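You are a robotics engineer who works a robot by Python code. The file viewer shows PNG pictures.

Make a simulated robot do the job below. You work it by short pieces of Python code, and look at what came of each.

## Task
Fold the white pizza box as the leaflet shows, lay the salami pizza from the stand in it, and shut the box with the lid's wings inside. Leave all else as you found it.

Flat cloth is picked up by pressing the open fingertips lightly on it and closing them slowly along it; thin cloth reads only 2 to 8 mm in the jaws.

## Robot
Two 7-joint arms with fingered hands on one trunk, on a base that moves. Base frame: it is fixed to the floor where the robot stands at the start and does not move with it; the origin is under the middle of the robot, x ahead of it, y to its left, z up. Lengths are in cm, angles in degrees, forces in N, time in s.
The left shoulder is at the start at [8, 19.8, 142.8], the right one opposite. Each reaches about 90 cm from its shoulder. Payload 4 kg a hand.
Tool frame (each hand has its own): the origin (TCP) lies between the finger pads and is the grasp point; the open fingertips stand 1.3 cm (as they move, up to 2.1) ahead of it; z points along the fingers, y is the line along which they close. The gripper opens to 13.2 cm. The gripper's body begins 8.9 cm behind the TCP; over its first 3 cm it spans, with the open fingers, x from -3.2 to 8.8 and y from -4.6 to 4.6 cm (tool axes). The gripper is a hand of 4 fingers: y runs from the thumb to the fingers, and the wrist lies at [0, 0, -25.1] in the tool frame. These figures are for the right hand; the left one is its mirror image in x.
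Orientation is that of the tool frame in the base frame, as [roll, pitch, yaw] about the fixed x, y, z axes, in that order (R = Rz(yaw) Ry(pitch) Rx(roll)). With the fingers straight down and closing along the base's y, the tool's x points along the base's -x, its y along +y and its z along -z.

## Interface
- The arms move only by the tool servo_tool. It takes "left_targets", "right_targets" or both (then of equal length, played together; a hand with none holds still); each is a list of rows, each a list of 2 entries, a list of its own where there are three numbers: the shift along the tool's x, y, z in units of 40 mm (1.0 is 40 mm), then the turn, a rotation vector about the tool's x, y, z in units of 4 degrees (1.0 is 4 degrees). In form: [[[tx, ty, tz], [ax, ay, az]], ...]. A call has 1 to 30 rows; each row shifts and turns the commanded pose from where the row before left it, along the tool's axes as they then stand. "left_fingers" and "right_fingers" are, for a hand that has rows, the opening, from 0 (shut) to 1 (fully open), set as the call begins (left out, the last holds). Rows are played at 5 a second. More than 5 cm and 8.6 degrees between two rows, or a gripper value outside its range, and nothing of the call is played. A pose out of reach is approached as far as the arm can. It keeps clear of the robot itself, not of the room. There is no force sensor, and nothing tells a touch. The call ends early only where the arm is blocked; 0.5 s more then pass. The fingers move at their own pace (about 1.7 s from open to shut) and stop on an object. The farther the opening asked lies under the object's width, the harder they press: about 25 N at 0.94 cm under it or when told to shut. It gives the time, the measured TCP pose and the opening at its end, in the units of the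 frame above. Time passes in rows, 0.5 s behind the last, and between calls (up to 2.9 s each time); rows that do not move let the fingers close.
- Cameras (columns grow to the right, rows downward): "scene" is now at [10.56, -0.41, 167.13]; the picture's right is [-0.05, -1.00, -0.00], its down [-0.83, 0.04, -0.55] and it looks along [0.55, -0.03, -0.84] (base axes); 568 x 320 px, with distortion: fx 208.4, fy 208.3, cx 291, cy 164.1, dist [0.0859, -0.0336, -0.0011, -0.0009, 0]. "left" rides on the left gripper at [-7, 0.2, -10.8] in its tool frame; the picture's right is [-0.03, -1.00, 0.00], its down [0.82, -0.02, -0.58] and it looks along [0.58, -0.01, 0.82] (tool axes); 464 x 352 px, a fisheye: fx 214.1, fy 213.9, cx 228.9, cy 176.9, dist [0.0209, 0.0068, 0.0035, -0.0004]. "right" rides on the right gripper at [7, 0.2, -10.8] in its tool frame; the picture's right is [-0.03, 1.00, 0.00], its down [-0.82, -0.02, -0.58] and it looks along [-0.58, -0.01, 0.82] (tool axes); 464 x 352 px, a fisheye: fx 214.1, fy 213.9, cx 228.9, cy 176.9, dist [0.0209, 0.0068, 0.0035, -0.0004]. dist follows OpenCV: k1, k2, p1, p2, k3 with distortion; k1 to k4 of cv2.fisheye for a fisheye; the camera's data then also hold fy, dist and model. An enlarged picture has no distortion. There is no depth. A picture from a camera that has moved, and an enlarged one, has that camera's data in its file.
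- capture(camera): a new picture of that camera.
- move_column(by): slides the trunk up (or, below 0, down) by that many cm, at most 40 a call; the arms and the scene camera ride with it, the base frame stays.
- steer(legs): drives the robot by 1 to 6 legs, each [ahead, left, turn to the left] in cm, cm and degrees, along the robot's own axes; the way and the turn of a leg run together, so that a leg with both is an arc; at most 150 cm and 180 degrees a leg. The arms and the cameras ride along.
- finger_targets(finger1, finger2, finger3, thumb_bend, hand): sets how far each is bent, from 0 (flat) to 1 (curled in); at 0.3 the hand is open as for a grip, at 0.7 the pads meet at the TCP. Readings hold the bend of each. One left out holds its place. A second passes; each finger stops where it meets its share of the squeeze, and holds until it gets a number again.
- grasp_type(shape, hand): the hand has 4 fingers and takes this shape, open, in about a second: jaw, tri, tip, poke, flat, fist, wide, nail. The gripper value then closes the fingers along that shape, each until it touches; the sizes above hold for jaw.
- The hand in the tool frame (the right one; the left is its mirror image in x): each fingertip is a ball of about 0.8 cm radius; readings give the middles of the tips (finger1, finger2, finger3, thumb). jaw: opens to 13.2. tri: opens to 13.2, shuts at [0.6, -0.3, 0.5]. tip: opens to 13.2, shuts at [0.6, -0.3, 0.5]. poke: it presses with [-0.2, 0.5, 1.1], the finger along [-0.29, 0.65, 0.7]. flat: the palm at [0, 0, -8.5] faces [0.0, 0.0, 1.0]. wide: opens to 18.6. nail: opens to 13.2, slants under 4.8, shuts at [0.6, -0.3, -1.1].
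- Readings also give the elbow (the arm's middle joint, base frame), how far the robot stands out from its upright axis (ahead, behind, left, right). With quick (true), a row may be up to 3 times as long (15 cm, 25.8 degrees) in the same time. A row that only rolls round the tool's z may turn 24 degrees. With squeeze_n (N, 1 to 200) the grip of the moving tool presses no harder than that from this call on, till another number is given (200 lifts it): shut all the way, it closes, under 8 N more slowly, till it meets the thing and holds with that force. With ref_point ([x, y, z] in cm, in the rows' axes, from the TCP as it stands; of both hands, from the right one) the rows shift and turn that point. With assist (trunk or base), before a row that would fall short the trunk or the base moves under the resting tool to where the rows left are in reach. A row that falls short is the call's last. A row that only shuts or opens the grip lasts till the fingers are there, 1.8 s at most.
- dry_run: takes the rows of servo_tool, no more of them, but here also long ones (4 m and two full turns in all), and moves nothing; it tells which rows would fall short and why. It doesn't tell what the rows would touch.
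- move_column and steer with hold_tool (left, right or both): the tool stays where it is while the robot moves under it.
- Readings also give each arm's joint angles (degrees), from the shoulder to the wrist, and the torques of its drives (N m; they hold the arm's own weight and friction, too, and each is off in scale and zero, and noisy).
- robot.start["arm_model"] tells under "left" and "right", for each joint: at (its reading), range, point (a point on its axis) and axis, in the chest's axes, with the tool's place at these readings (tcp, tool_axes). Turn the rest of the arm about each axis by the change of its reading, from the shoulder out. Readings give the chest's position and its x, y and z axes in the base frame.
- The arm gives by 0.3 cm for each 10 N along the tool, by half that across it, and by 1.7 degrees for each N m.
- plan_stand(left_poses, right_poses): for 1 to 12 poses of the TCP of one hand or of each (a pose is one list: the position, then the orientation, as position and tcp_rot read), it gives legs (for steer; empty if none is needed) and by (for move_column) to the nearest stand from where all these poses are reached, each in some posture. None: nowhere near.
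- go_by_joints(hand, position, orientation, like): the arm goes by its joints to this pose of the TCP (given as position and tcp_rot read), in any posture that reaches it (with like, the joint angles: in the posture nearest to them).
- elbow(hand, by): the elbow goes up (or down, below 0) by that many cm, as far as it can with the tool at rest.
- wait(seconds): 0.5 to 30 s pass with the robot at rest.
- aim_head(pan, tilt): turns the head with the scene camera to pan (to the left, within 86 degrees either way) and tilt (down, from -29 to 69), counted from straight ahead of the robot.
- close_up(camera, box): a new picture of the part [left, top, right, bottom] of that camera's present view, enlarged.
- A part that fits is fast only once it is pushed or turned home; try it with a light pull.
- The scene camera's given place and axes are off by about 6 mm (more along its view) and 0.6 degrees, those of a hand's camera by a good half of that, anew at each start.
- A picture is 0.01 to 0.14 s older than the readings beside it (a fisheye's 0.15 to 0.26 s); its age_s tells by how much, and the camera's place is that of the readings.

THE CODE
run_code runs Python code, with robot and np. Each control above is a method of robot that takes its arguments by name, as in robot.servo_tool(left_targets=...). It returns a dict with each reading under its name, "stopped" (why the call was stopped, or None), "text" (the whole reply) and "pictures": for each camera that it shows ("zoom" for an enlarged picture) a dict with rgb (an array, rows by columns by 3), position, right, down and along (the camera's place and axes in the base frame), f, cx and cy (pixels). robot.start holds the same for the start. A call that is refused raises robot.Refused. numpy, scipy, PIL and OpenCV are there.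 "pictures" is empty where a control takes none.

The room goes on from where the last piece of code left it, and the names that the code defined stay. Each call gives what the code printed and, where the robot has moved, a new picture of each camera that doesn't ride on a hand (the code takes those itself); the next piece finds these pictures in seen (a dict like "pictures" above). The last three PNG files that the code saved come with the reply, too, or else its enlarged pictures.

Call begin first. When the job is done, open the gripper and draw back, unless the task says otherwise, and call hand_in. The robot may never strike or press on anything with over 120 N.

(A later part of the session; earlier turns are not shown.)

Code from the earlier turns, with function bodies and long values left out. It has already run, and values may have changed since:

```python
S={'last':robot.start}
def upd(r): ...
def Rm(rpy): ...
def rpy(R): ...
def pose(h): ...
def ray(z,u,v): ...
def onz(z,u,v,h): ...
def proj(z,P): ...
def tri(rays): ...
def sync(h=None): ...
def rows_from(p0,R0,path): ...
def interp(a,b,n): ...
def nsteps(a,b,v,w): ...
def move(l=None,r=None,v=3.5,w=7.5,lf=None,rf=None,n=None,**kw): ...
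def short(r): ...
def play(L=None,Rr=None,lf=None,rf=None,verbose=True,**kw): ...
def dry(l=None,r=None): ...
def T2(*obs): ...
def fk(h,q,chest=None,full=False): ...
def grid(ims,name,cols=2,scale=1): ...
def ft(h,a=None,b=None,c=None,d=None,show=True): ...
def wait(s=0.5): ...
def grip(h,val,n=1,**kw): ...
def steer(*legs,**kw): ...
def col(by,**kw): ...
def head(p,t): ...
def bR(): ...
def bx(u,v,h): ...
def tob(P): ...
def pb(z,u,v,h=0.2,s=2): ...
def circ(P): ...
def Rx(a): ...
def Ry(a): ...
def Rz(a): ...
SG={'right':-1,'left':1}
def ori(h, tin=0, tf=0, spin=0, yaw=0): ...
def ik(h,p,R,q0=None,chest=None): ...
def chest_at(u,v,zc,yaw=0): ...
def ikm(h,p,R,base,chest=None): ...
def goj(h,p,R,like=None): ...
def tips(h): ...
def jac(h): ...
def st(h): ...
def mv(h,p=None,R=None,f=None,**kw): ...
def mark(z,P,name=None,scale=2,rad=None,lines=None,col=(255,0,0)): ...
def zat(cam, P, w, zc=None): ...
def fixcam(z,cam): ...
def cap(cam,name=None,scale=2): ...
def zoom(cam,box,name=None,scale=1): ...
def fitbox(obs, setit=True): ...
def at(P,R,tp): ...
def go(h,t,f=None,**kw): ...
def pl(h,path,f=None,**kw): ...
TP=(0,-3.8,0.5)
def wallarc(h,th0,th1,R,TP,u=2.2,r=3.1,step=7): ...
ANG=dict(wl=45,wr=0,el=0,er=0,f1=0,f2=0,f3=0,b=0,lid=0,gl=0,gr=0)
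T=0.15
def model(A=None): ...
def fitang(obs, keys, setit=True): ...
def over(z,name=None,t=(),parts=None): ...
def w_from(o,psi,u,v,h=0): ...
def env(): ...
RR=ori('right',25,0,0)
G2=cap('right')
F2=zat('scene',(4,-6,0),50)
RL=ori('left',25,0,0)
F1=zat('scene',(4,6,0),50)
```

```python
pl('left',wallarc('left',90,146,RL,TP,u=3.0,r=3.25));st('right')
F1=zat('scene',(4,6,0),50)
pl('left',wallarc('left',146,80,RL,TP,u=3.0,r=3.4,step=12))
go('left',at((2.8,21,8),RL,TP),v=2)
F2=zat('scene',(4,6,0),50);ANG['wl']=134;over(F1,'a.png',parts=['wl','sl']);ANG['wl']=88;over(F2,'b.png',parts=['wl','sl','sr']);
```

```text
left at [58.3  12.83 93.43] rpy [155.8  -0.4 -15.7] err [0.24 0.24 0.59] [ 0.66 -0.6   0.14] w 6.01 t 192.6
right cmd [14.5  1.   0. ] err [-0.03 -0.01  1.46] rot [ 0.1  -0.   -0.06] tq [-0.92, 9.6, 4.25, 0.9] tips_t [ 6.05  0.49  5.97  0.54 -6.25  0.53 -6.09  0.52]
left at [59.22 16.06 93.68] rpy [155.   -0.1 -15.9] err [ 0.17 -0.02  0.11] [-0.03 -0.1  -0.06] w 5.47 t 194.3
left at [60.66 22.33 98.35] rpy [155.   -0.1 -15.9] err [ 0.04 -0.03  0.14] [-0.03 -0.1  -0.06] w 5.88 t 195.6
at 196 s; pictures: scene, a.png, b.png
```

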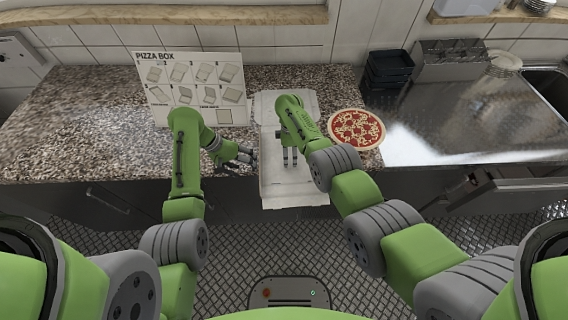

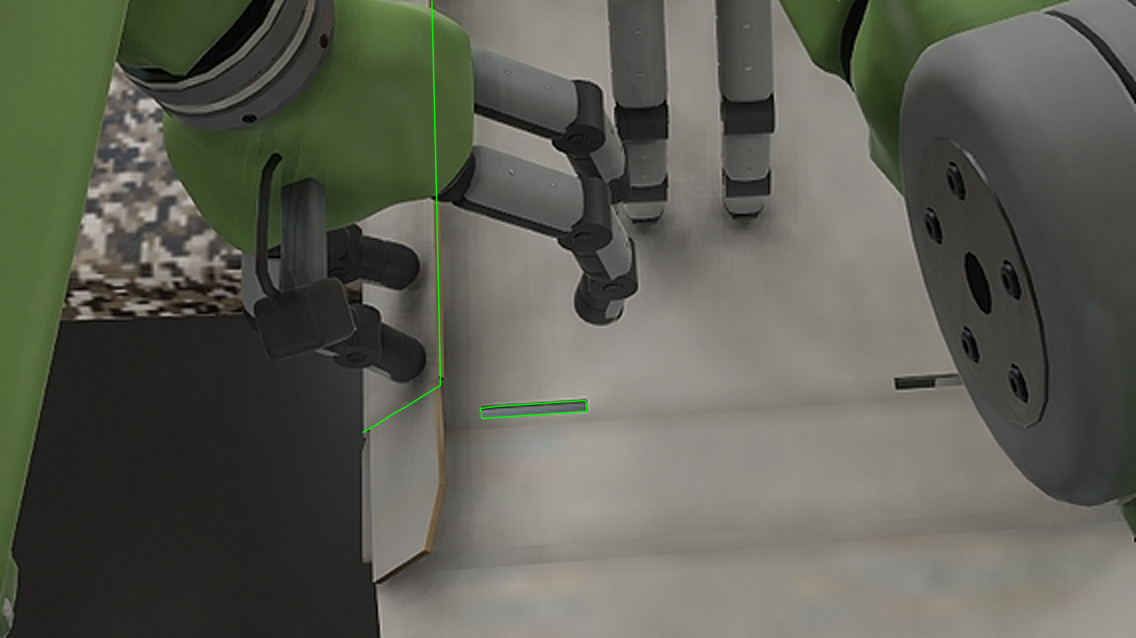

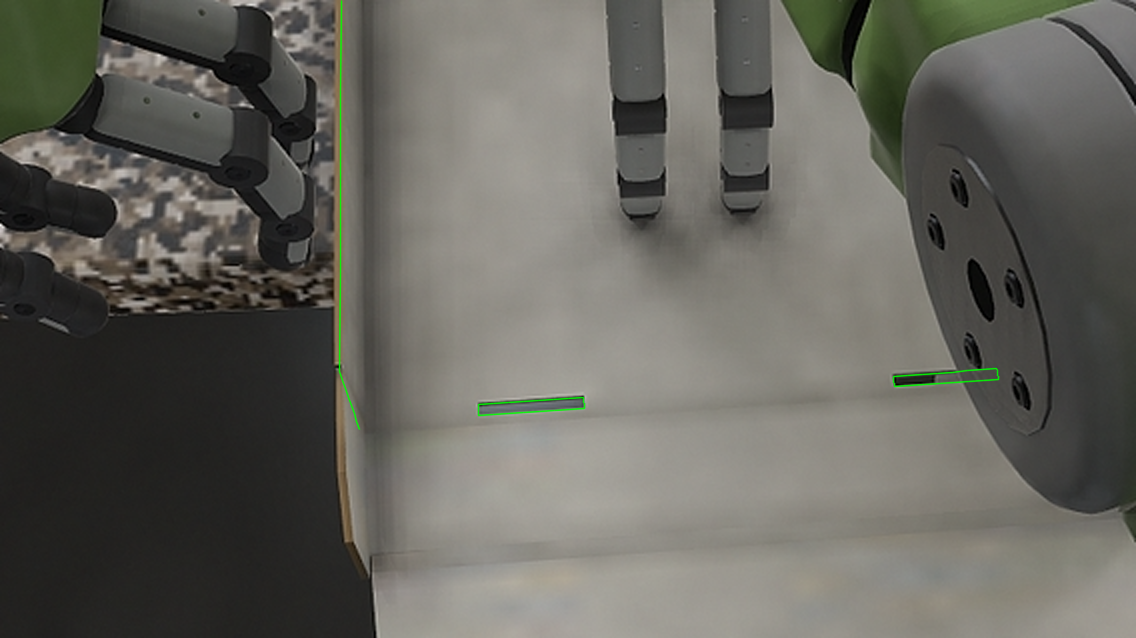

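```python
ANG['wl']=87
mv('right',(14.5,1,4),v=2,verbose=False)
mv('right',(17,-3,4),f=0.55,verbose=False)
mv('right',(17,-3,0.7),v=1,verbose=False);st('right')
RE=ori('left',25,15,0);TE={'left':(-1.8,-7.4,0.5),'right':(1.8,-7.4,0.5)}
go('left',at((-4.3,18,9),RE,TE['left']))
ft('left',0.55,0.4,1.0,0.3);r=wait(1);print(r['left_fingertips'])
go('left',at((-4.3,15.5,2.4),RE,TE['left']),v=2)
print(tips('left'))
G=cap('left');over(G,'a.png',t=['left'],parts=['el','wl','sl'])
F1=zat('scene',(2,8,0),50);over(F1,'b.png',t=['left'],parts=['el','wl','sl']);
```

```text
right cmd [17.  -3.   0.7] err [ 0.15 -0.24  0.82] rot [-0.    0.    0.04] tq [0.38, 14.95, 7.95, 2.75] tips_t [ 4.5   0.48  4.36  0.48 -4.23  0.56 -4.47  0.44]
left at [ 53.59  18.11 101.13] rpy [154.5 -13.7  -9.2] err [-0.09  0.09 -0.01] [ 0.24 -0.17  0.24] w 5.9 t 200.0
[0.55, 0.4, 0.93, 0.3] [[-1.77, 3.32, 0.49], [1.78, 5.75, 0.56], [1.81, 2.23, -2.91], [-1.89, -7.55, 0.43]]
[[-1.77, 3.32, 0.49], [1.78, 5.75, 0.56], [1.79, 2.19, -4.38], [-1.92, -7.42, 0.49]]
left at [52.96 15.7  94.59] rpy [154.4 -13.6  -9.3] err [-0.04  0.09  0.05] [ 0.16 -0.06  0.12] w 9.26 t 204.3
[[-4.33  5.86  6.99]
 [-0.88  4.02  8.78]
 [-2.16  9.25 11.62]
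 [-4.49 15.59  2.44]]
at 204 s; pictures: scene, a.png, b.png
```

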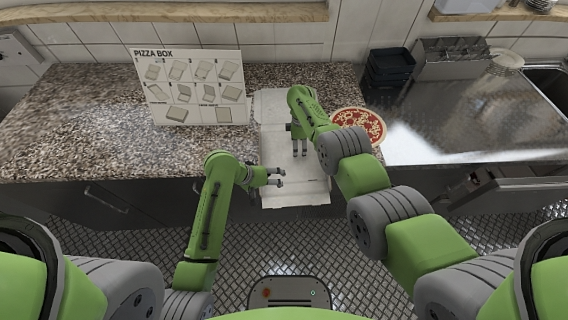

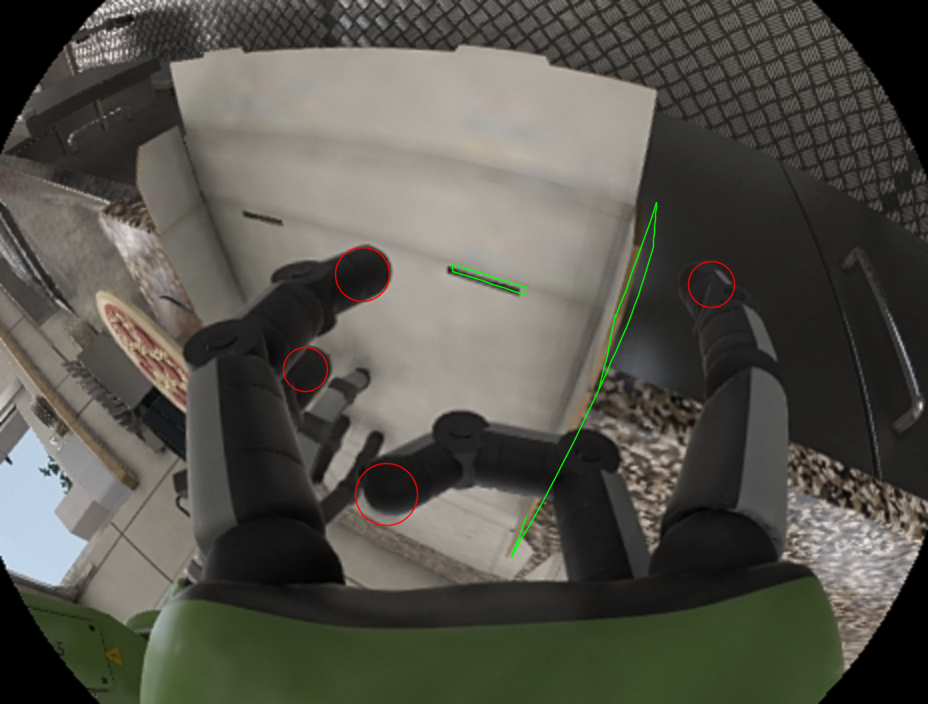

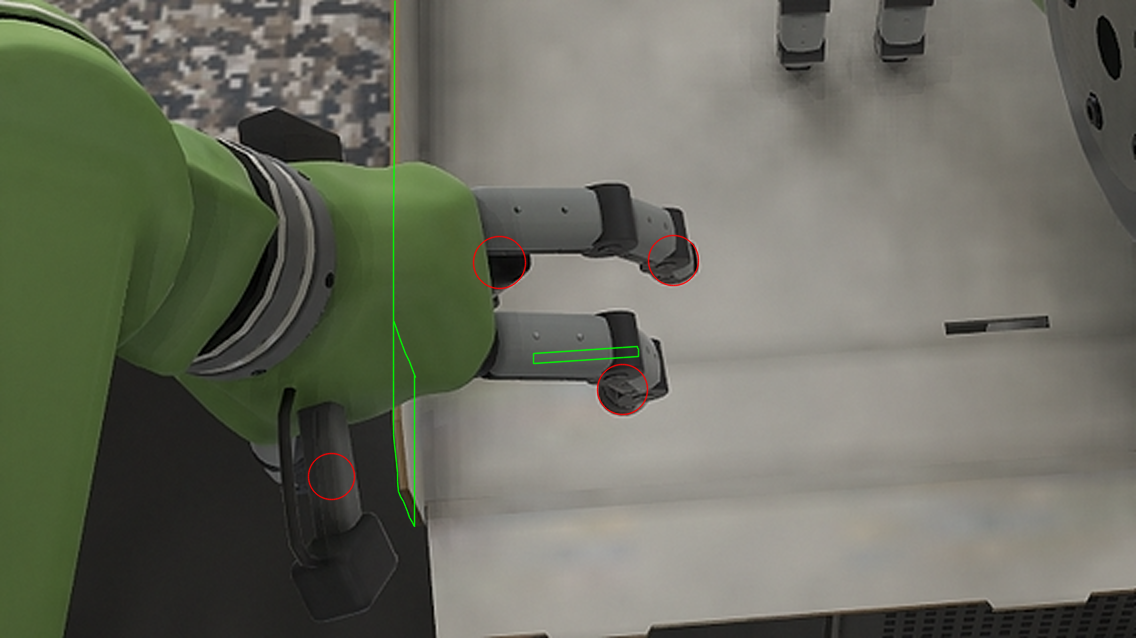

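```python
def eararc(h,e0,e1,R,r=4.2,hh=2.3,step=9):
    s=SG[h];out=[]
    for e in np.linspace(e0,e1,int(abs(e1-e0)/step)+2)[1:]:
        t=np.radians(e);out.append(at((0.1-r*np.cos(t)-0.85*np.sin(t),s*(13.15-r*np.sin(t)+0.85*np.cos(t)),hh),R,TE[h]))
    return out
pl('left',eararc('left',-10,70,RE));G1=cap('left')
pl('left',eararc('left',70,135,RE));G2=cap('left')
ANG['el']=135;a=over(G2,parts=['el','wl','sl'],t=['left'])
pl('left',eararc('left',135,65,RE,step=14));G3=cap('left')
ANG['el']=90;b=over(G3,parts=['el','wl','sl'],t=['left'])
grid([a,b],'a.png',2,0.8)
go('left',at((-4,18,9),RE,TE['left']),v=2)
F1=zat('scene',(2,6,0),50);over(F1,'b.png',parts=['el','wl','sl']);
```

```text
left at [53.5   9.27 94.38] rpy [154.5 -13.5  -9.4] err [ 0.06  0.03 -0.06] [0.27 0.02 0.04] w 9.32 t 206.6
left at [57.92  8.24 94.41] rpy [154.4 -13.5  -9.2] err [ 0.02  0.17 -0.03] [0.17 0.04 0.22] w 8.94 t 208.7
left at [53.35  9.71 94.61] rpy [154.3 -13.6  -9.3] err [0.15 0.18 0.17] [ 0.06 -0.04  0.09] w 8.94 t 210.4
left at [ 53.83  18.04 101.13] rpy [154.3 -13.6  -9.3] err [-0.14  0.1  -0.01] [ 0.06 -0.04  0.09] w 8.94 t 212.3
at 212 s; pictures: scene, a.png, b.png
```

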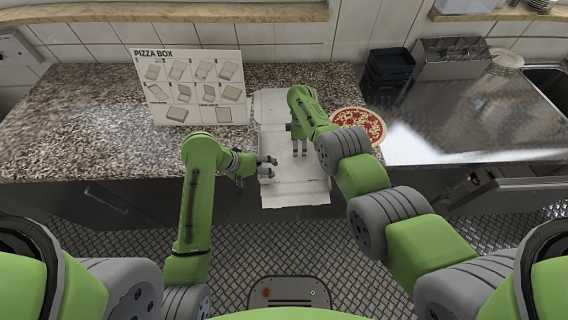

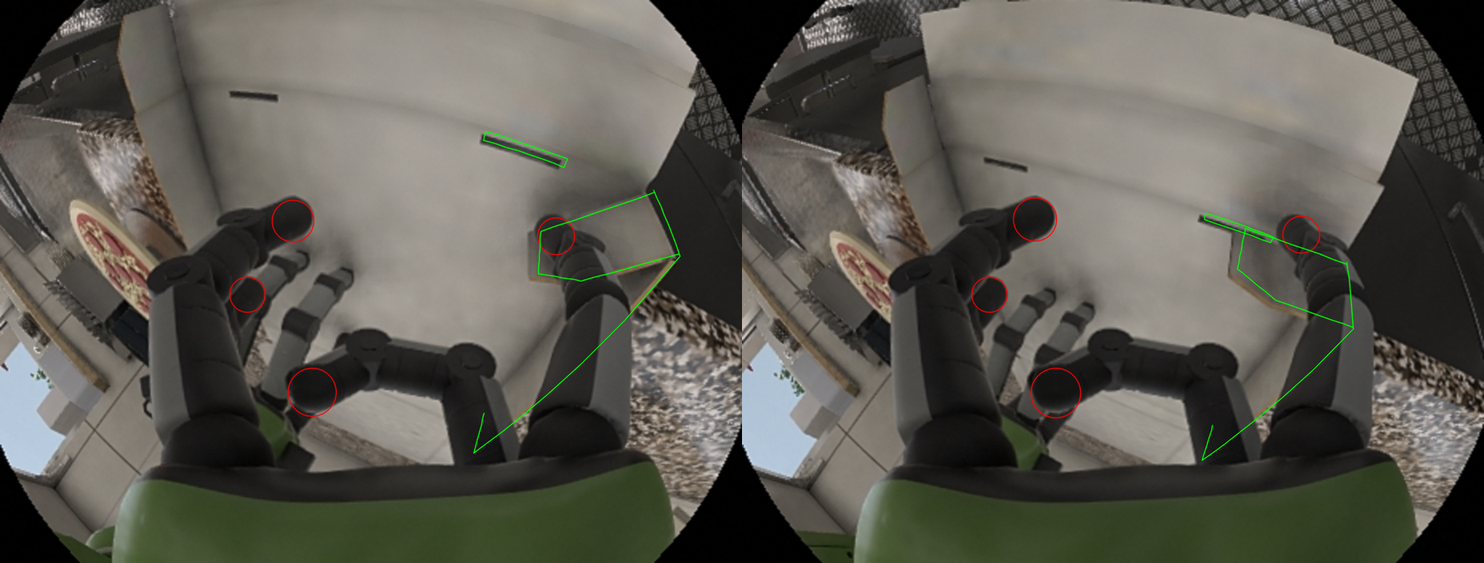

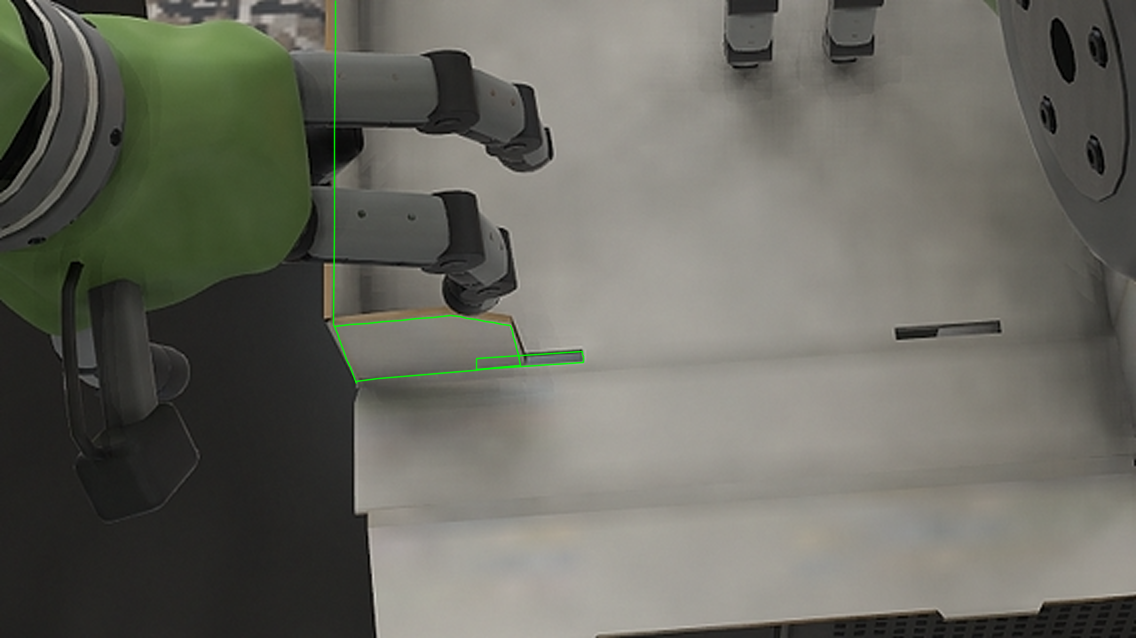

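```python
ANG['wl']=85
RE2=ori('right',25,15,0)
mv('right',(16,-3,10),v=2,verbose=False)
go('right',at((-2,-19,10),RE2,TE['right']))
upd(robot.grasp_type(shape='jaw',hand='left'))
mv('left',(8,10,12),ori('left',0,0,45),f=0.55)
mv('left',(16,4,7),ori('left',0,0,90))
mv('left',(16,4,2),v=2,verbose=False)
mv('left',(16,4,0.7),v=1,verbose=False);st('left')
ft('right',0.55,0.4,1.0,0.3);r=wait(1);print(r['right_fingertips'])
go('right',at((-4.3,-15.5,8),RE2,TE['right']),v=2)
go('right',at((-4.3,-15.5,2.4),RE2,TE['right']),v=2)
print(tips('right'))
G=cap('right');over(G,'a.png',t=['right'],parts=['er','wr','sr'])
```

```text
right at [ 48.95  -6.21 102.12] rpy [154.3  13.5 157.9] err [-0.29 -0.14 -0.02] [-0.04  0.09  0.18] w 7.35 t 217.6
STOPPED stopped in row 1 (right hand): the arm was blocked (arm near the robot's body); the commanded pose is now the measured one ["stopped in row 1 (right hand): the arm was blocked (arm near the robot's body); the commanded pose is now the measured one"]
left at [ 54.05  17.82 101.18] rpy [154.4 -13.5  -9.3] err [-9.46  4.35  1.03] [-29.33   3.89  47.41] w 11.49 t 219.1
left at [69.49  5.58 95.12] rpy [-179.9   -0.3 -105.8] err [-0.07  0.06 -0.03] [-0.32 -0.01  0.04] w 7.31 t 223.0
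left cmd [16.   4.   0.7] err [ 0.11 -0.05  0.93] rot [-0.4  -0.1   0.04] tq [-0.33, 11.26, 6.64, 2.61] tips_t [ 4.46  0.58  4.35  0.51 -4.4   0.46 -4.46  0.42]
[0.55, 0.4, 0.81, 0.3] [[1.78, 3.32, 0.46], [-1.8, 5.71, 0.61], [-1.82, 0.76, -1.0], [1.76, -7.76, 0.51]]
[[1.78, 3.32, 0.46], [-1.8, 5.71, 0.61], [-1.7, 2.22, -2.67], [1.81, -7.55, 0.51]]
right at [ 47.77  -2.28 100.24] rpy [154.4  13.6 157.9] err [-0.21 -0.2   0.1 ] [-0.17  0.03  0.16] w 9.26 t 229.7
right at [47.73 -2.43 94.8 ] rpy [154.3  13.5 157.9] err [-0.25 -0.35  0.26] [-0.04  0.09  0.18] w 9.26 t 231.3
[[ -4.45  -6.22   7.23]
 [ -0.95  -4.37   8.94]
 [ -2.25  -9.58  11.83]
 [ -4.44 -16.05   2.6 ]]
at 231 s; pictures: scene, a.png
```

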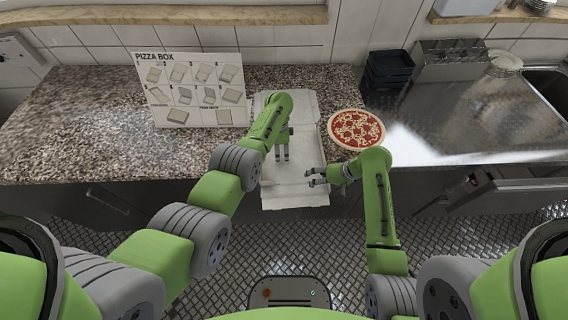

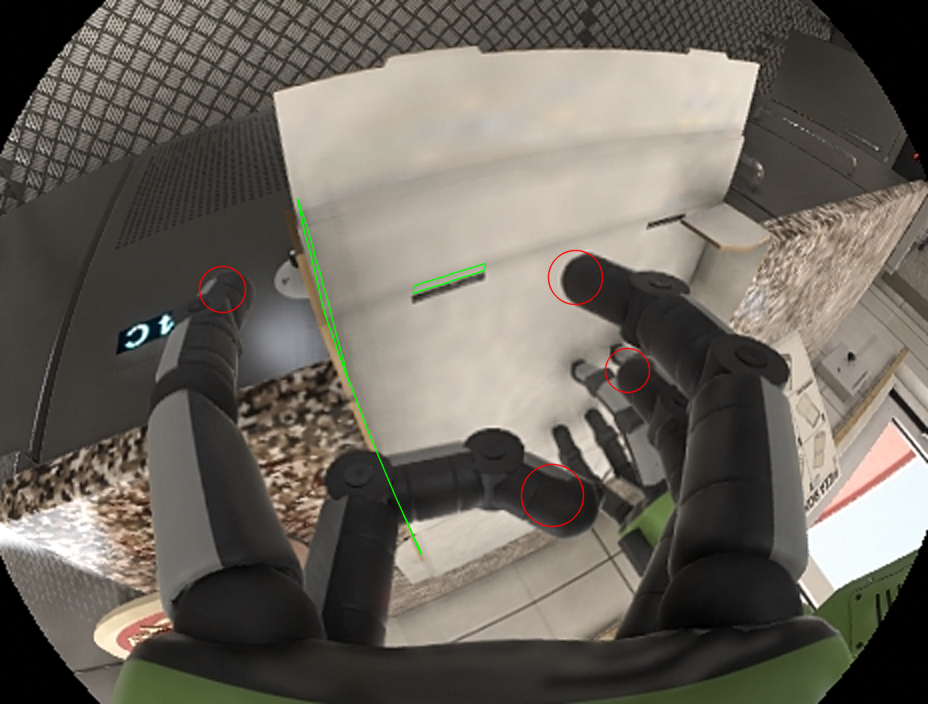

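```python
_play=play
class Stop(Exception): pass
def play(*a,**k):
    r=_play(*a,**k)
    if not S['ok']:
        for h in('left','right'):
            if r['stopped'] and h in r['stopped']: sync(h)
        raise Stop('move stopped')
    return r
sync('right')
go('right',at((-4.3,-15.2,2.3),RE2,TE['right']),v=2)
pl('right',eararc('right',-10,70,RE2))
pl('right',eararc('right',70,135,RE2));G2=cap('right')
ANG['er']=135;a=over(G2,parts=['er','wr','sr'],t=['right'])
pl('right',eararc('right',135,65,RE2,step=14));G3=cap('right')
ANG['er']=90;b=over(G3,parts=['er','wr','sr'],t=['right'])
grid([a,b],'a.png',2,0.8)
go('right',at((-3,-10,8),RE2,TE['right']),v=2)
go('right',at((2,-19,8),RE2,TE['right']),v=2)
F1=zat('scene',(2,0,0),50);over(F1,'b.png');
```

```text
right at [48.07 -1.72 94.45] rpy [154.3  13.5 157.9] err [0.01 0.07 0.01] [-0.04  0.09  0.18] w 9.26 t 231.8
right at [51.47  3.24 94.34] rpy [154.4  13.5 157.9] err [-0.23  0.13 -0.1 ] [-0.13  0.12  0.16] w 9.5 t 234.1
right at [56.05  1.88 94.32] rpy [154.3  13.5 157.9] err [-0.06  0.11 -0.12] [-0.04  0.09  0.18] w 8.86 t 236.1
right at [51.21  3.2  94.41] rpy [154.3  13.6 157.9] err [-0.14  0.21 -0.03] [-0.08 -0.01  0.18] w 8.87 t 237.8
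right at [50.53  2.94 99.95] rpy [154.3  13.6 157.9] err [-0.2   0.08 -0.19] [-0.08 -0.01  0.18] w 8.87 t 238.8
right at [ 52.94  -7.23 100.07] rpy [154.2  13.5 157.8] err [-0.15 -0.07 -0.07] [0.05 0.05 0.1 ] w 8.87 t 240.6
at 241 s; pictures: scene, a.png, b.png
```

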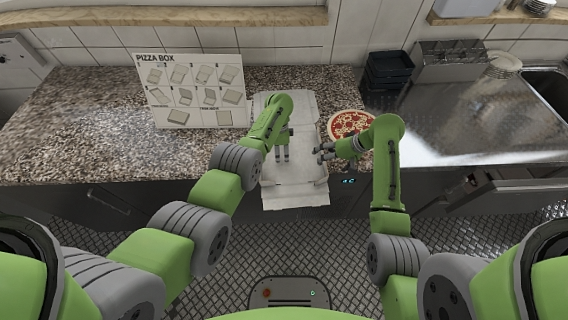

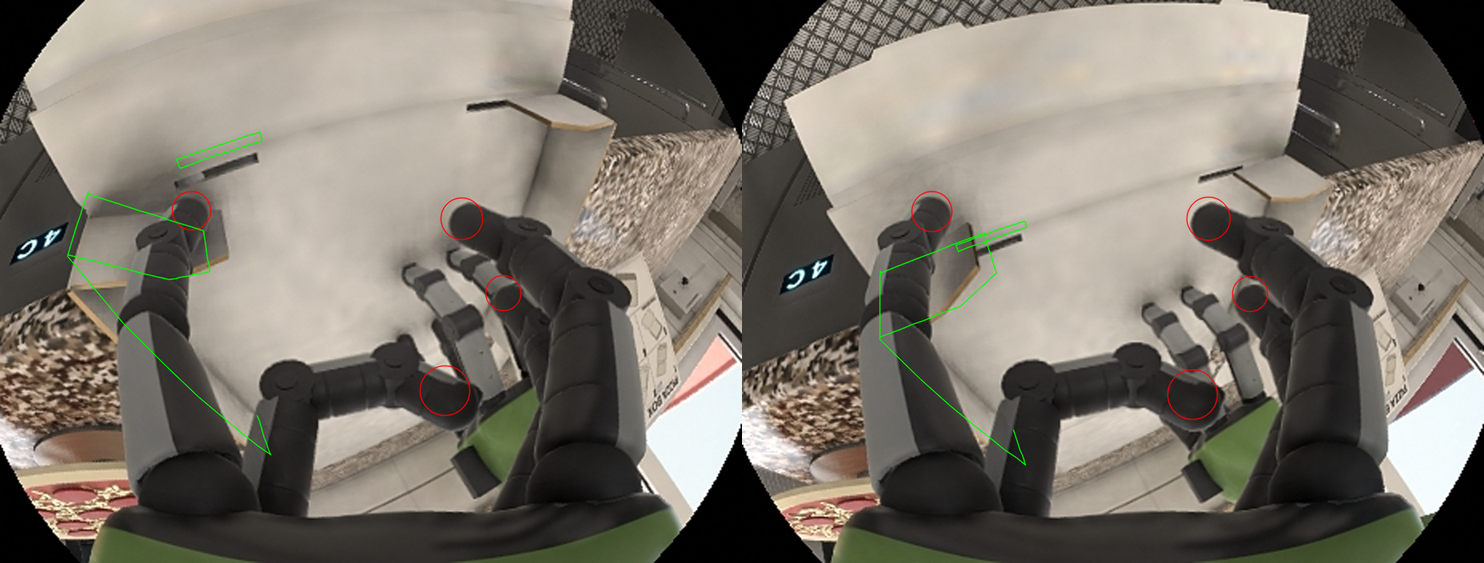

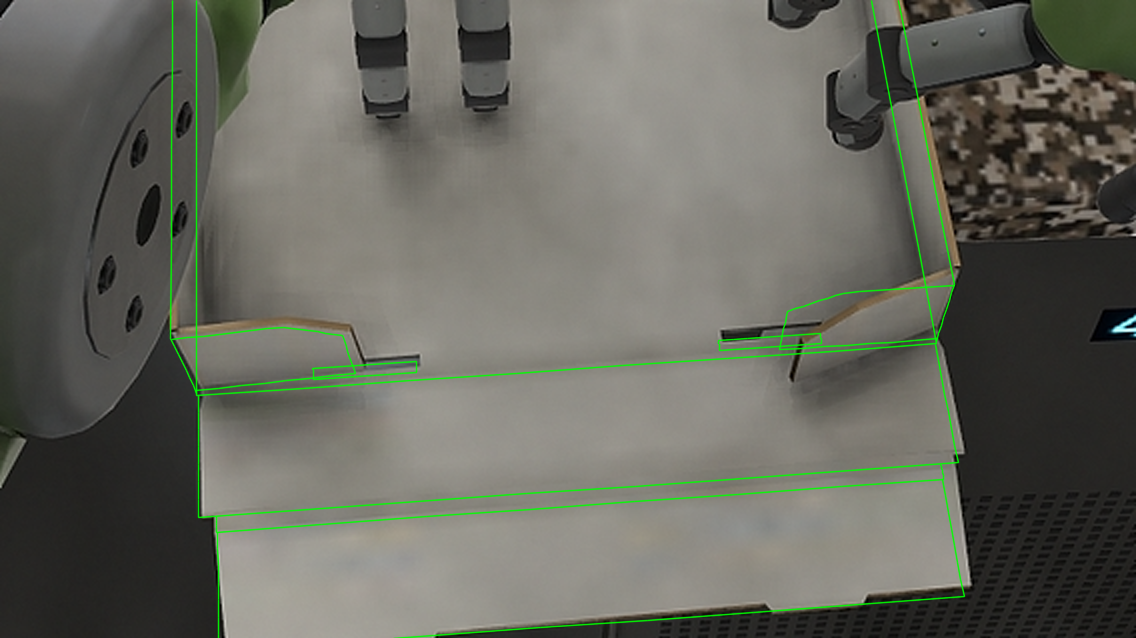

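```python
fitbox([(F1,419,354,(0.72,5.4,.2)),(F1,721,330,(0.72,-5.4,.2)),(F1,201,516,(-4.62,13.1,.2)),(F1,964,452,(-4.62,-13.1,.2)),(F1,970,584,(-9.42,-12.45,.2))])
fitang([(F1,957,266,'wr',1),(F1,793,380,'er',1),(F1,801,338,'er',2),(F1,174,329,'wl',1),(F1,351,326,'el',2)],['wr','er','wl','el'])
mv('left',(15.7,4,0.2),v=1,verbose=False);st('left')
go('right',at((-3,-9.3,8),RE2,TE['right']),v=2)
go('right',at((-3,-9.3,2.4),RE2,TE['right']),v=2)
pl('right',eararc('right',60,146,RE2));G2=cap('right')
ANG['er']=140;a=over(G2,parts=['er','wr','sr'],t=['right'])
pl('right',eararc('right',146,65,RE2,step=14));G3=cap('right')
ANG['er']=90;b=over(G3,parts=['er','wr','sr'],t=['right'])
grid([a,b],'a.png',2,0.8)
go('right',at((-3,-10,8),RE2,TE['right']),v=2,verbose=False)
go('right',at((2,-19,8),RE2,TE['right']),v=2,verbose=False)
F1=zat('scene',(2,0,0),50);over(F1,'b.png');
```

```text
was {'o': array([53.08,  6.03]), 'psi': -15.837015533202297} now [53.29  5.83] -15.186410180887234 res [[0.09, 0.0], [0.08, -0.01], [-0.08, 0.1], [-0.05, -0.07], [-0.04, -0.02]]
{'wr': 90.0, 'er': 74.9, 'wl': 86.0, 'el': 92.2} res [-1.  7.  1. -2.  1.  2.  3.  6. -3.  0.]
left cmd [15.7  4.   0.2] err [ 0.22 -0.09  1.42] rot [-0.3  -0.1   0.04] tq [-0.09, 14.42, 9.12, 4.02] tips_t [ 4.47  0.46  4.39  0.48 -4.47  0.51 -4.38  0.53]
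right at [ 51.31   3.37 100.15] rpy [154.2  13.6 157.8] err [0.08 0.11 0.01] [ 0.01 -0.04  0.1 ] w 8.87 t 243.5
right at [51.34  3.29 94.3 ] rpy [154.2  13.6 157.8] err [ 0.11  0.03 -0.24] [ 0.01 -0.04  0.1 ] w 8.87 t 244.7
right at [56.72  1.06 94.25] rpy [154.2  13.5 157.8] err [-0.2   0.16 -0.19] [0.05 0.05 0.1 ] w 8.81 t 247.1
right at [51.57  2.77 94.43] rpy [154.3  13.6 157.9] err [-0.09  0.04 -0.01] [-0.08 -0.01  0.18] w 8.83 t 248.8
at 252 s; pictures: scene, a.png, b.png
```

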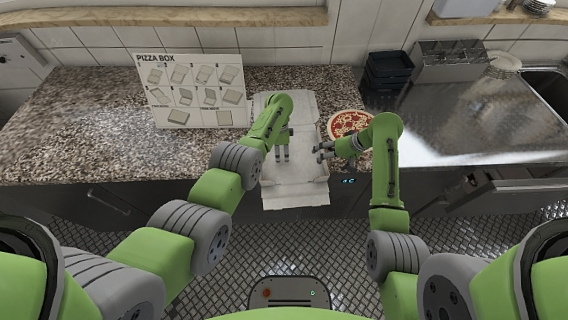

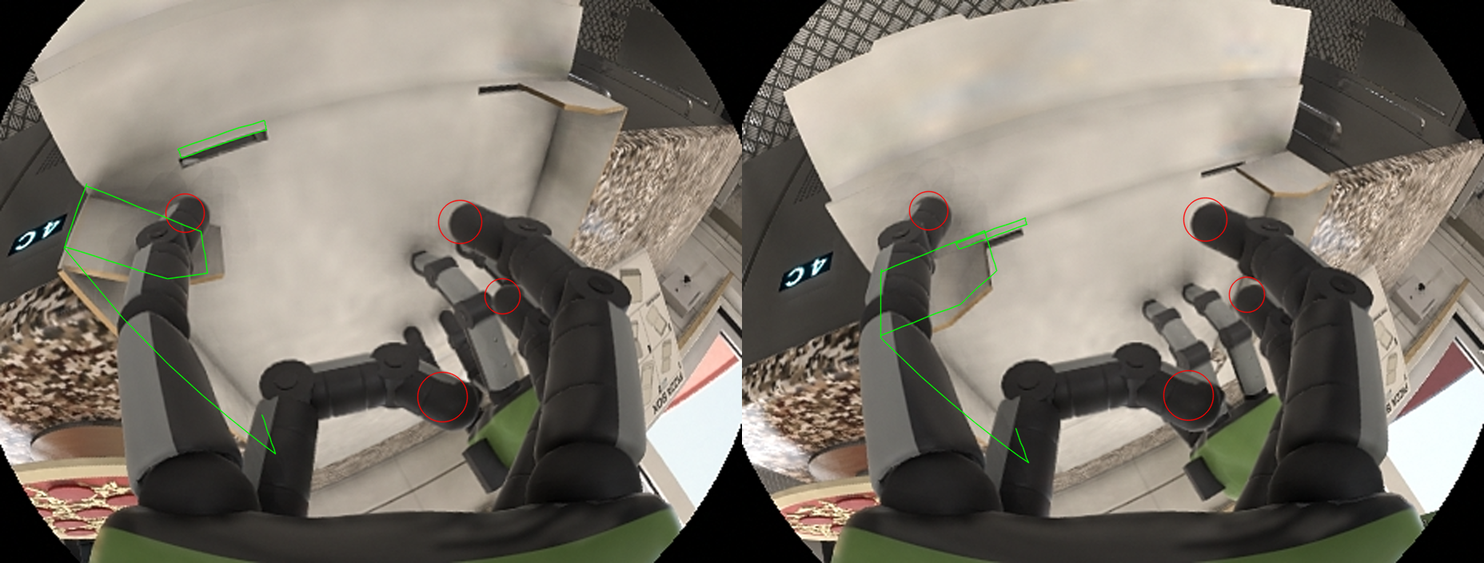

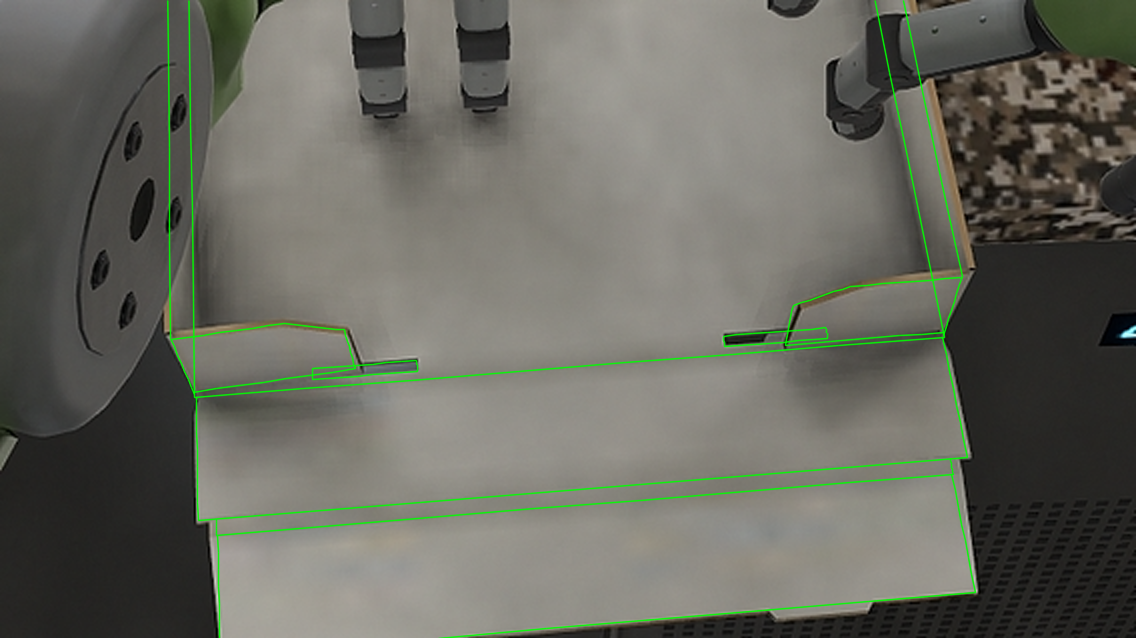

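```python
ANG.update(wl=86,wr=86,el=91,er=90)
env()
def frontpt(f1,f23,r=3.1,off=0.85):
    a=np.radians(f1);p=np.array([0,T])+4.62*np.array([-np.cos(a),np.sin(a)])
    a2=a+np.radians(f23/2);p=p+0.58*np.array([-np.cos(a2),np.sin(a2)])
    a3=a+np.radians(f23);d=np.array([-np.cos(a3),np.sin(a3)]);n=np.array([-np.sin(a3),-np.cos(a3)])
    return p+r*d+off*n
RF=ori('right',0,25,90)
print(RF.T@bR()@np.array([1,0,0]))
TPF=(0,3.8,0.5)
for d in [47,52,57]:
  for zc in [137.5,142]:
    s=f'{d} {zc}'
    for f1,f23 in[(-10,0),(90,20),(90,100)]:
        u,h=frontpt(f1,f23);q,e=ik('right',*at((u,-4.5,h),RF,TPF),q0=[-21,-3,60,55,31,-115,-122],chest=chest_at(-d,6,zc));s+=f' | {e:.1f} {np.round(q).astype(int)}'
    q,e=ik('left',bx(13.5,5.5,0.5),ori('left',0,0,90),chest=chest_at(-d,6,zc));s+=f' || {e:.1f} {np.round(q).astype(int)}'
    print(s)
path=[at((-2,-12,12),RF,TPF),at((-12,-4.5,8),RF,TPF),at((-12,-4.5,-1.3),RF,TPF)]
print(dry(r=path))
```

```text
edge [array([ 6.68, 20.13,  0.  ]), array([  4.85, -17.52,   0.  ])] pizza [ 22.45 -28.86   5.  ] leaf [array([31.62, 18.16,  0.  ]), array([47.38, 17.37, 26.4 ])] chest [-47.86   5.8   50.23]
[-0.   -0.91  0.42]
47 137.5 | 0.0 [ -21  -38   44   97   19  -94 -131] | 0.0 [ -16  -28   63   82   30 -113 -129] | 0.0 [ -15  -22   59   74   27 -105 -133] || 0.0 [ -21   35   31   18   32 -102 -127]
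47 142 | 0.0 [ -21  -38   43   89   15  -84 -133] | 0.0 [ -16  -28   58   80   26 -104 -132] | 0.0 [ -15  -21   54   71   23  -96 -137] || 0.0 [ -21   42   18   17   27  -92 -132]
52 137.5 | 0.0 [ -18  -33   52   82   20  -92 -135] | 0.0 [ -14  -18   62   71   30 -110 -132] | 0.0 [ -13  -10   56   64   26 -102 -136] || 0.6 [ -19   68  -12   19   26  -88 -135]
52 142 | 0.0 [ -18  -31   48   77   16  -82 -137] | 0.0 [ -14  -18   57   70   26 -102 -135] | 0.0 [ -13  -10   51   62   23  -94 -139] || 1.8 [ -19   64  -12   19   23  -80 -138]
57 137.5 | 0.0 [ -15  -24   51   72   20  -91 -138] | 0.0 [ -12   -6   58   61   29 -107 -135] | 0.0 [ -11    2   50   54   25  -98 -139] || 3.5 [ -18   69  -12   19   23  -81 -139]
57 142 | 0.0 [ -15  -22   47   68   17  -82 -140] | 0.0 [ -12   -6   53   60   25  -98 -138] | 0.0 [ -11    3   45   52   22  -90 -142] || 4.7 [ -18   65  -12   19   20  -73 -142]
every row is in reach
right fingertips at the last pose, as now bent (base frame): [[40.4, 2.9, 86.9], [39.3, 7.0, 85.8], [40.3, 6.7, 91.8], [49.2, -0.2, 91.2]]
at 252 s; pictures: scene
```

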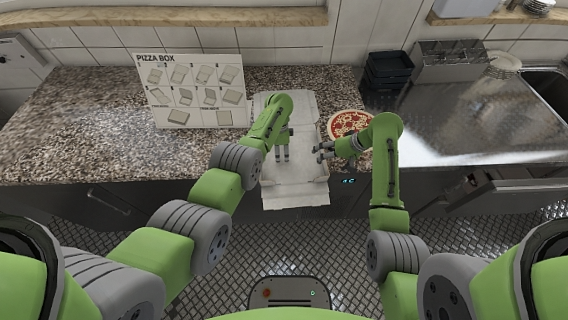

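```python
mv('left',(15.7,4,3.5),v=2,verbose=False)
mv('left',(14.2,5.5,3.5),ori('left',0,0,90),f=0.8,verbose=False);wait(0.5)
mv('left',(14.2,5.5,1.6),v=1,verbose=False)
mv('left',(14.2,5.5,-0.1),v=0.6,verbose=False);st('left')
upd(robot.grasp_type(shape='jaw',hand='right'))
go('right',path[0],f=0.45);go('right',path[1]);go('right',at((-12,-4.5,-1.7),RF,TPF),v=2)
go('right',at((-8.3,-4.5,-1.6),RF,TPF),v=1.2)
print(tips('right'),S['last']['right_joint angles'])
G=cap('right');over(G,'a.png',t=['right'])
```

```text
left cmd [14.2  5.5 -0.1] err [0.21 0.06 1.49] rot [-0.4  -0.1  -0.11] tq [-0.27, 10.58, 7.93, 3.37] tips_t [ 6.2   0.52  6.27  0.47 -6.06  0.53 -6.01  0.49]
right at [ 51.07  -5.92 102.17] rpy [-155.    -0.3 -105.3] err [-0.27  0.16 -0.04] [-0.29  0.08 -0.11] w 5.91 t 260.0
right at [43.61  3.82 98.5 ] rpy [-154.8   -0.3 -105.5] err [-0.04  0.04  0.29] [-0.34 -0.11 -0.31] w 5.91 t 261.3
right at [43.45  3.91 88.42] rpy [-155.    -0.3 -105.6] err [-0.2   0.13 -0.09] [-0.29  0.08 -0.41] w 5.91 t 262.8
right at [47.08  2.84 88.52] rpy [-155.    -0.2 -105.5] err [-0.15  0.03 -0.09] [-0.19  0.05 -0.31] w 5.91 t 264.1
[[-8.51 -6.27 -1.71]
 [-8.43 -2.74 -1.69]
 [-1.63 -2.72  1.49]
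 [-1.75 -6.28  1.57]] [-26.8, -37.8, 51.4, 86.2, 17.6, -91.6, -130.6]
at 264 s; pictures: scene, a.png
```

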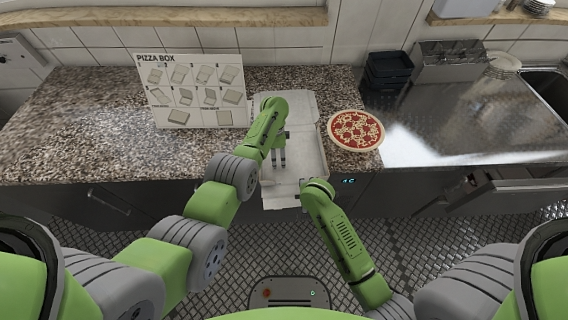

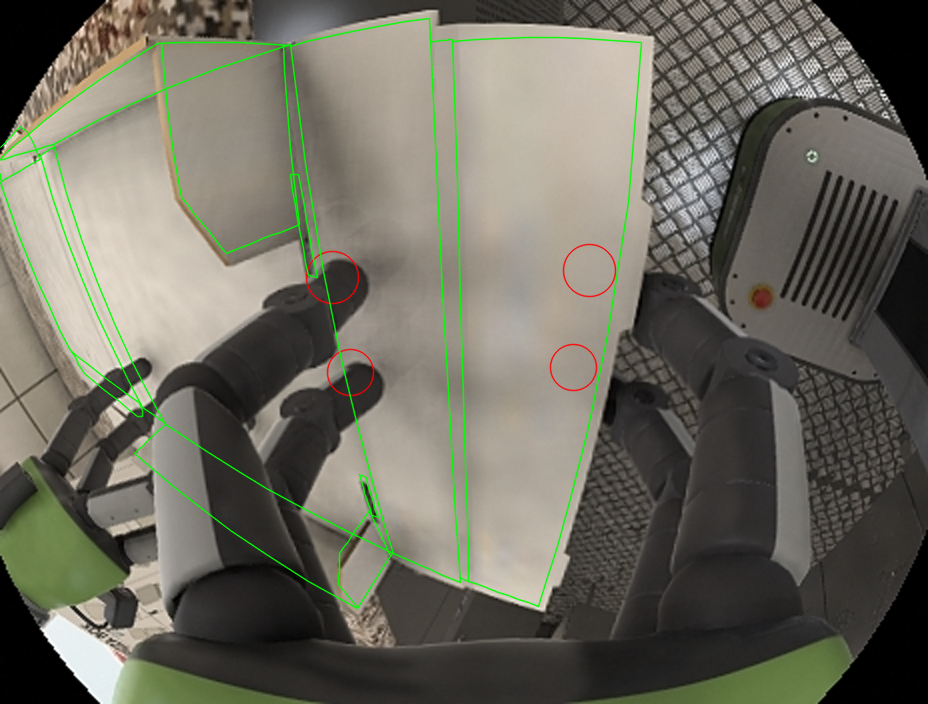

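```python
def frontpath(keys,R,tp,v=-4.5,r=3.0,step=0.7,off=0.85):
    out=[]
    for a,b in zip(keys[:-1],keys[1:]):
        n=int(np.linalg.norm(frontpt(*a)-frontpt(*b))/step)+1
        for k in range(1,n+1):
            f=np.array(a)+(np.array(b)-np.array(a))*k/n;u,h=frontpt(*f,r=r,off=off);out.append(at((u,v,h),R,tp))
    return out
pl('right',frontpath([(-5,0),(5,10),(45,18)],RF,TPF));st('left')
G1=cap('right');ANG.update(f1=45,f2=9,f3=9);a=over(G1,t=['right'],parts=['f1','f2','f3','er','sr'])
pl('right',frontpath([(45,18),(70,22),(90,30)],RF,TPF));st('left')
G2=cap('right');ANG.update(f1=90,f2=15,f3=15);b=over(G2,t=['right'],parts=['f1','f2','f3','er','sr'])
grid([a,b],'a.png',2,0.8)
G3=cap('left','b.png')
```

```text
right at [49.59  2.23 96.11] rpy [-155.    -0.2 -105.4] err [-0.12  0.09 -0.27] [-0.19  0.05 -0.21] w 5.93 t 267.0
left cmd [14.2  5.5 -0.1] err [ 0.43 -0.05  1.54] rot [-0.2   0.   -0.11] tq [-0.52, 10.44, 6.77, 2.18] tips_t [ 6.09  0.61  6.1   0.51 -6.18  0.45 -6.05  0.47]
right at [55.81  0.63 98.42] rpy [-155.2   -0.2 -105.3] err [-0.31  0.23 -0.14] [-0.14  0.25 -0.11] w 5.93 t 269.6
left cmd [14.2  5.5 -0.1] err [ 0.39 -0.05  1.5 ] rot [-0.2   0.   -0.11] tq [-0.23, 10.56, 7.57, 2.97] tips_t [ 5.98  0.42  6.1   0.51 -6.18  0.45 -6.16  0.48]
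at 270 s; pictures: scene, a.png, b.png
```

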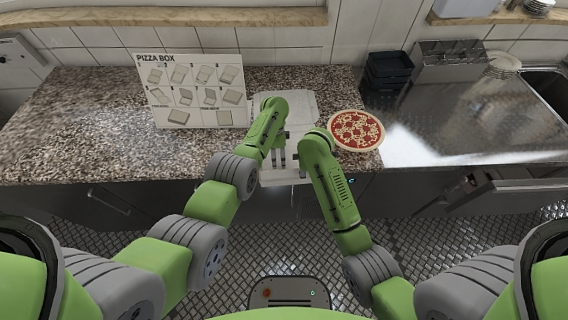

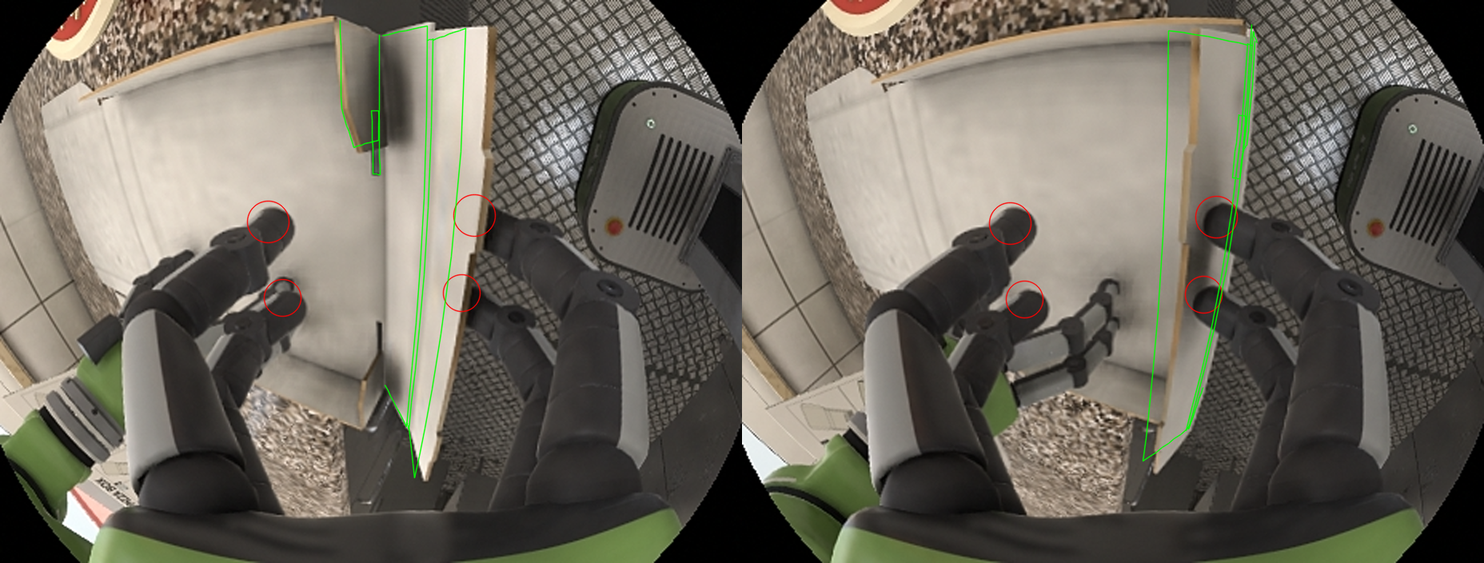

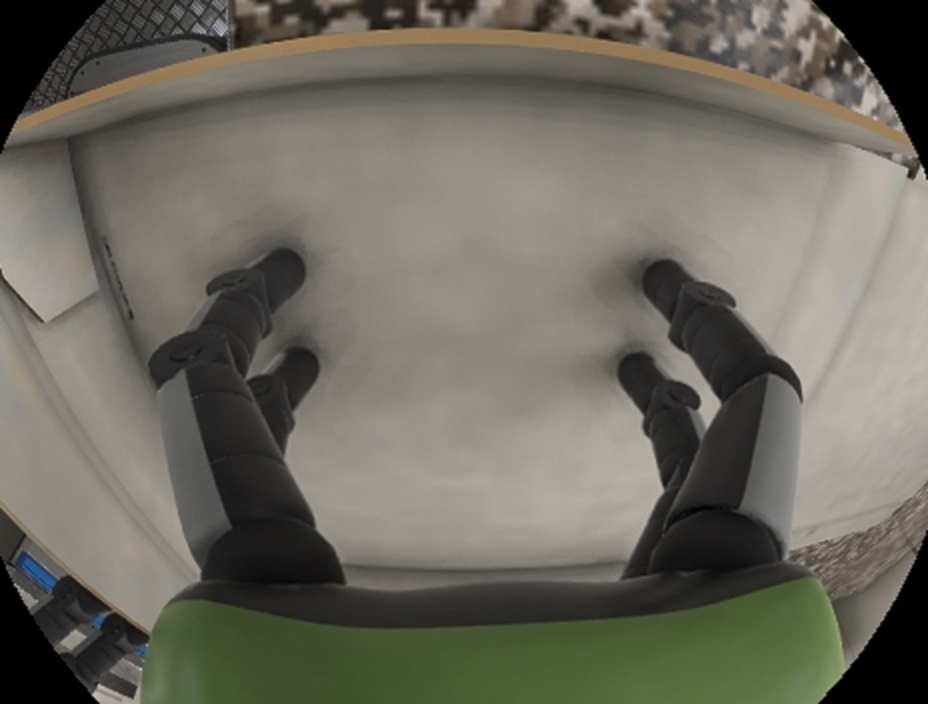

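```python
def rollpath(f0,f1,t0,t1,tp,v=-4.5,r=3.1,step=8,off=0.85,w=90):
    out=[];n=int(abs(f1-f0)/step)+1
    for k in range(1,n+1):
        u,h=frontpt(w,f0+(f1-f0)*k/n,r=r,off=off);out.append(at((u,v,h),ori('right',0,t0+(t1-t0)*k/n,90),tp))
    return out
pl('right',rollpath(30,75,25,15,TPF));st('left')
G1=cap('right');ANG.update(f1=90,f2=38,f3=37);a=over(G1,t=['right'],parts=['f1','f2','f3','er','sr'])
pl('right',rollpath(75,118,15,3,TPF));st('left')
G2=cap('right');ANG.update(f1=90,f2=58,f3=57);b=over(G2,t=['right'],parts=['f1','f2','f3','er','sr'])
grid([a,b],'a.png',2,0.8)
G3=cap('left','b.png');F1=zat('scene',(2,0,2),50);over(F1,'c.png',parts=['f1','f2','f3']);
```

```text
right at [58.24 -0.07 96.62] rpy [-165.5    0.  -105.2] err [-0.31  0.19  0.15] [ 0.13  0.48 -0.01] w 5.88 t 271.3
left cmd [14.2  5.5 -0.1] err [ 0.46 -0.06  1.56] rot [-0.1   0.1  -0.01] tq [-0.52, 10.52, 6.83, 2.1] tips_t [ 5.98  0.6   6.1   0.51 -5.98  0.48 -6.16  0.48]
right at [59.39 -0.36 93.72] rpy [-177.2   -0.3 -105.2] err [0.13 0.1  0.51] [-0.24  0.27 -0.01] w 5.83 t 273.0
left cmd [14.2  5.5 -0.1] err [ 0.41 -0.04  1.5 ] rot [-0.5   0.   -0.11] tq [-0.21, 10.54, 7.59, 3.11] tips_t [ 6.33  0.48  6.1   0.51 -5.98  0.48 -6.16  0.48]
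at 273 s; pictures: scene, a.png, b.png, c.png
```

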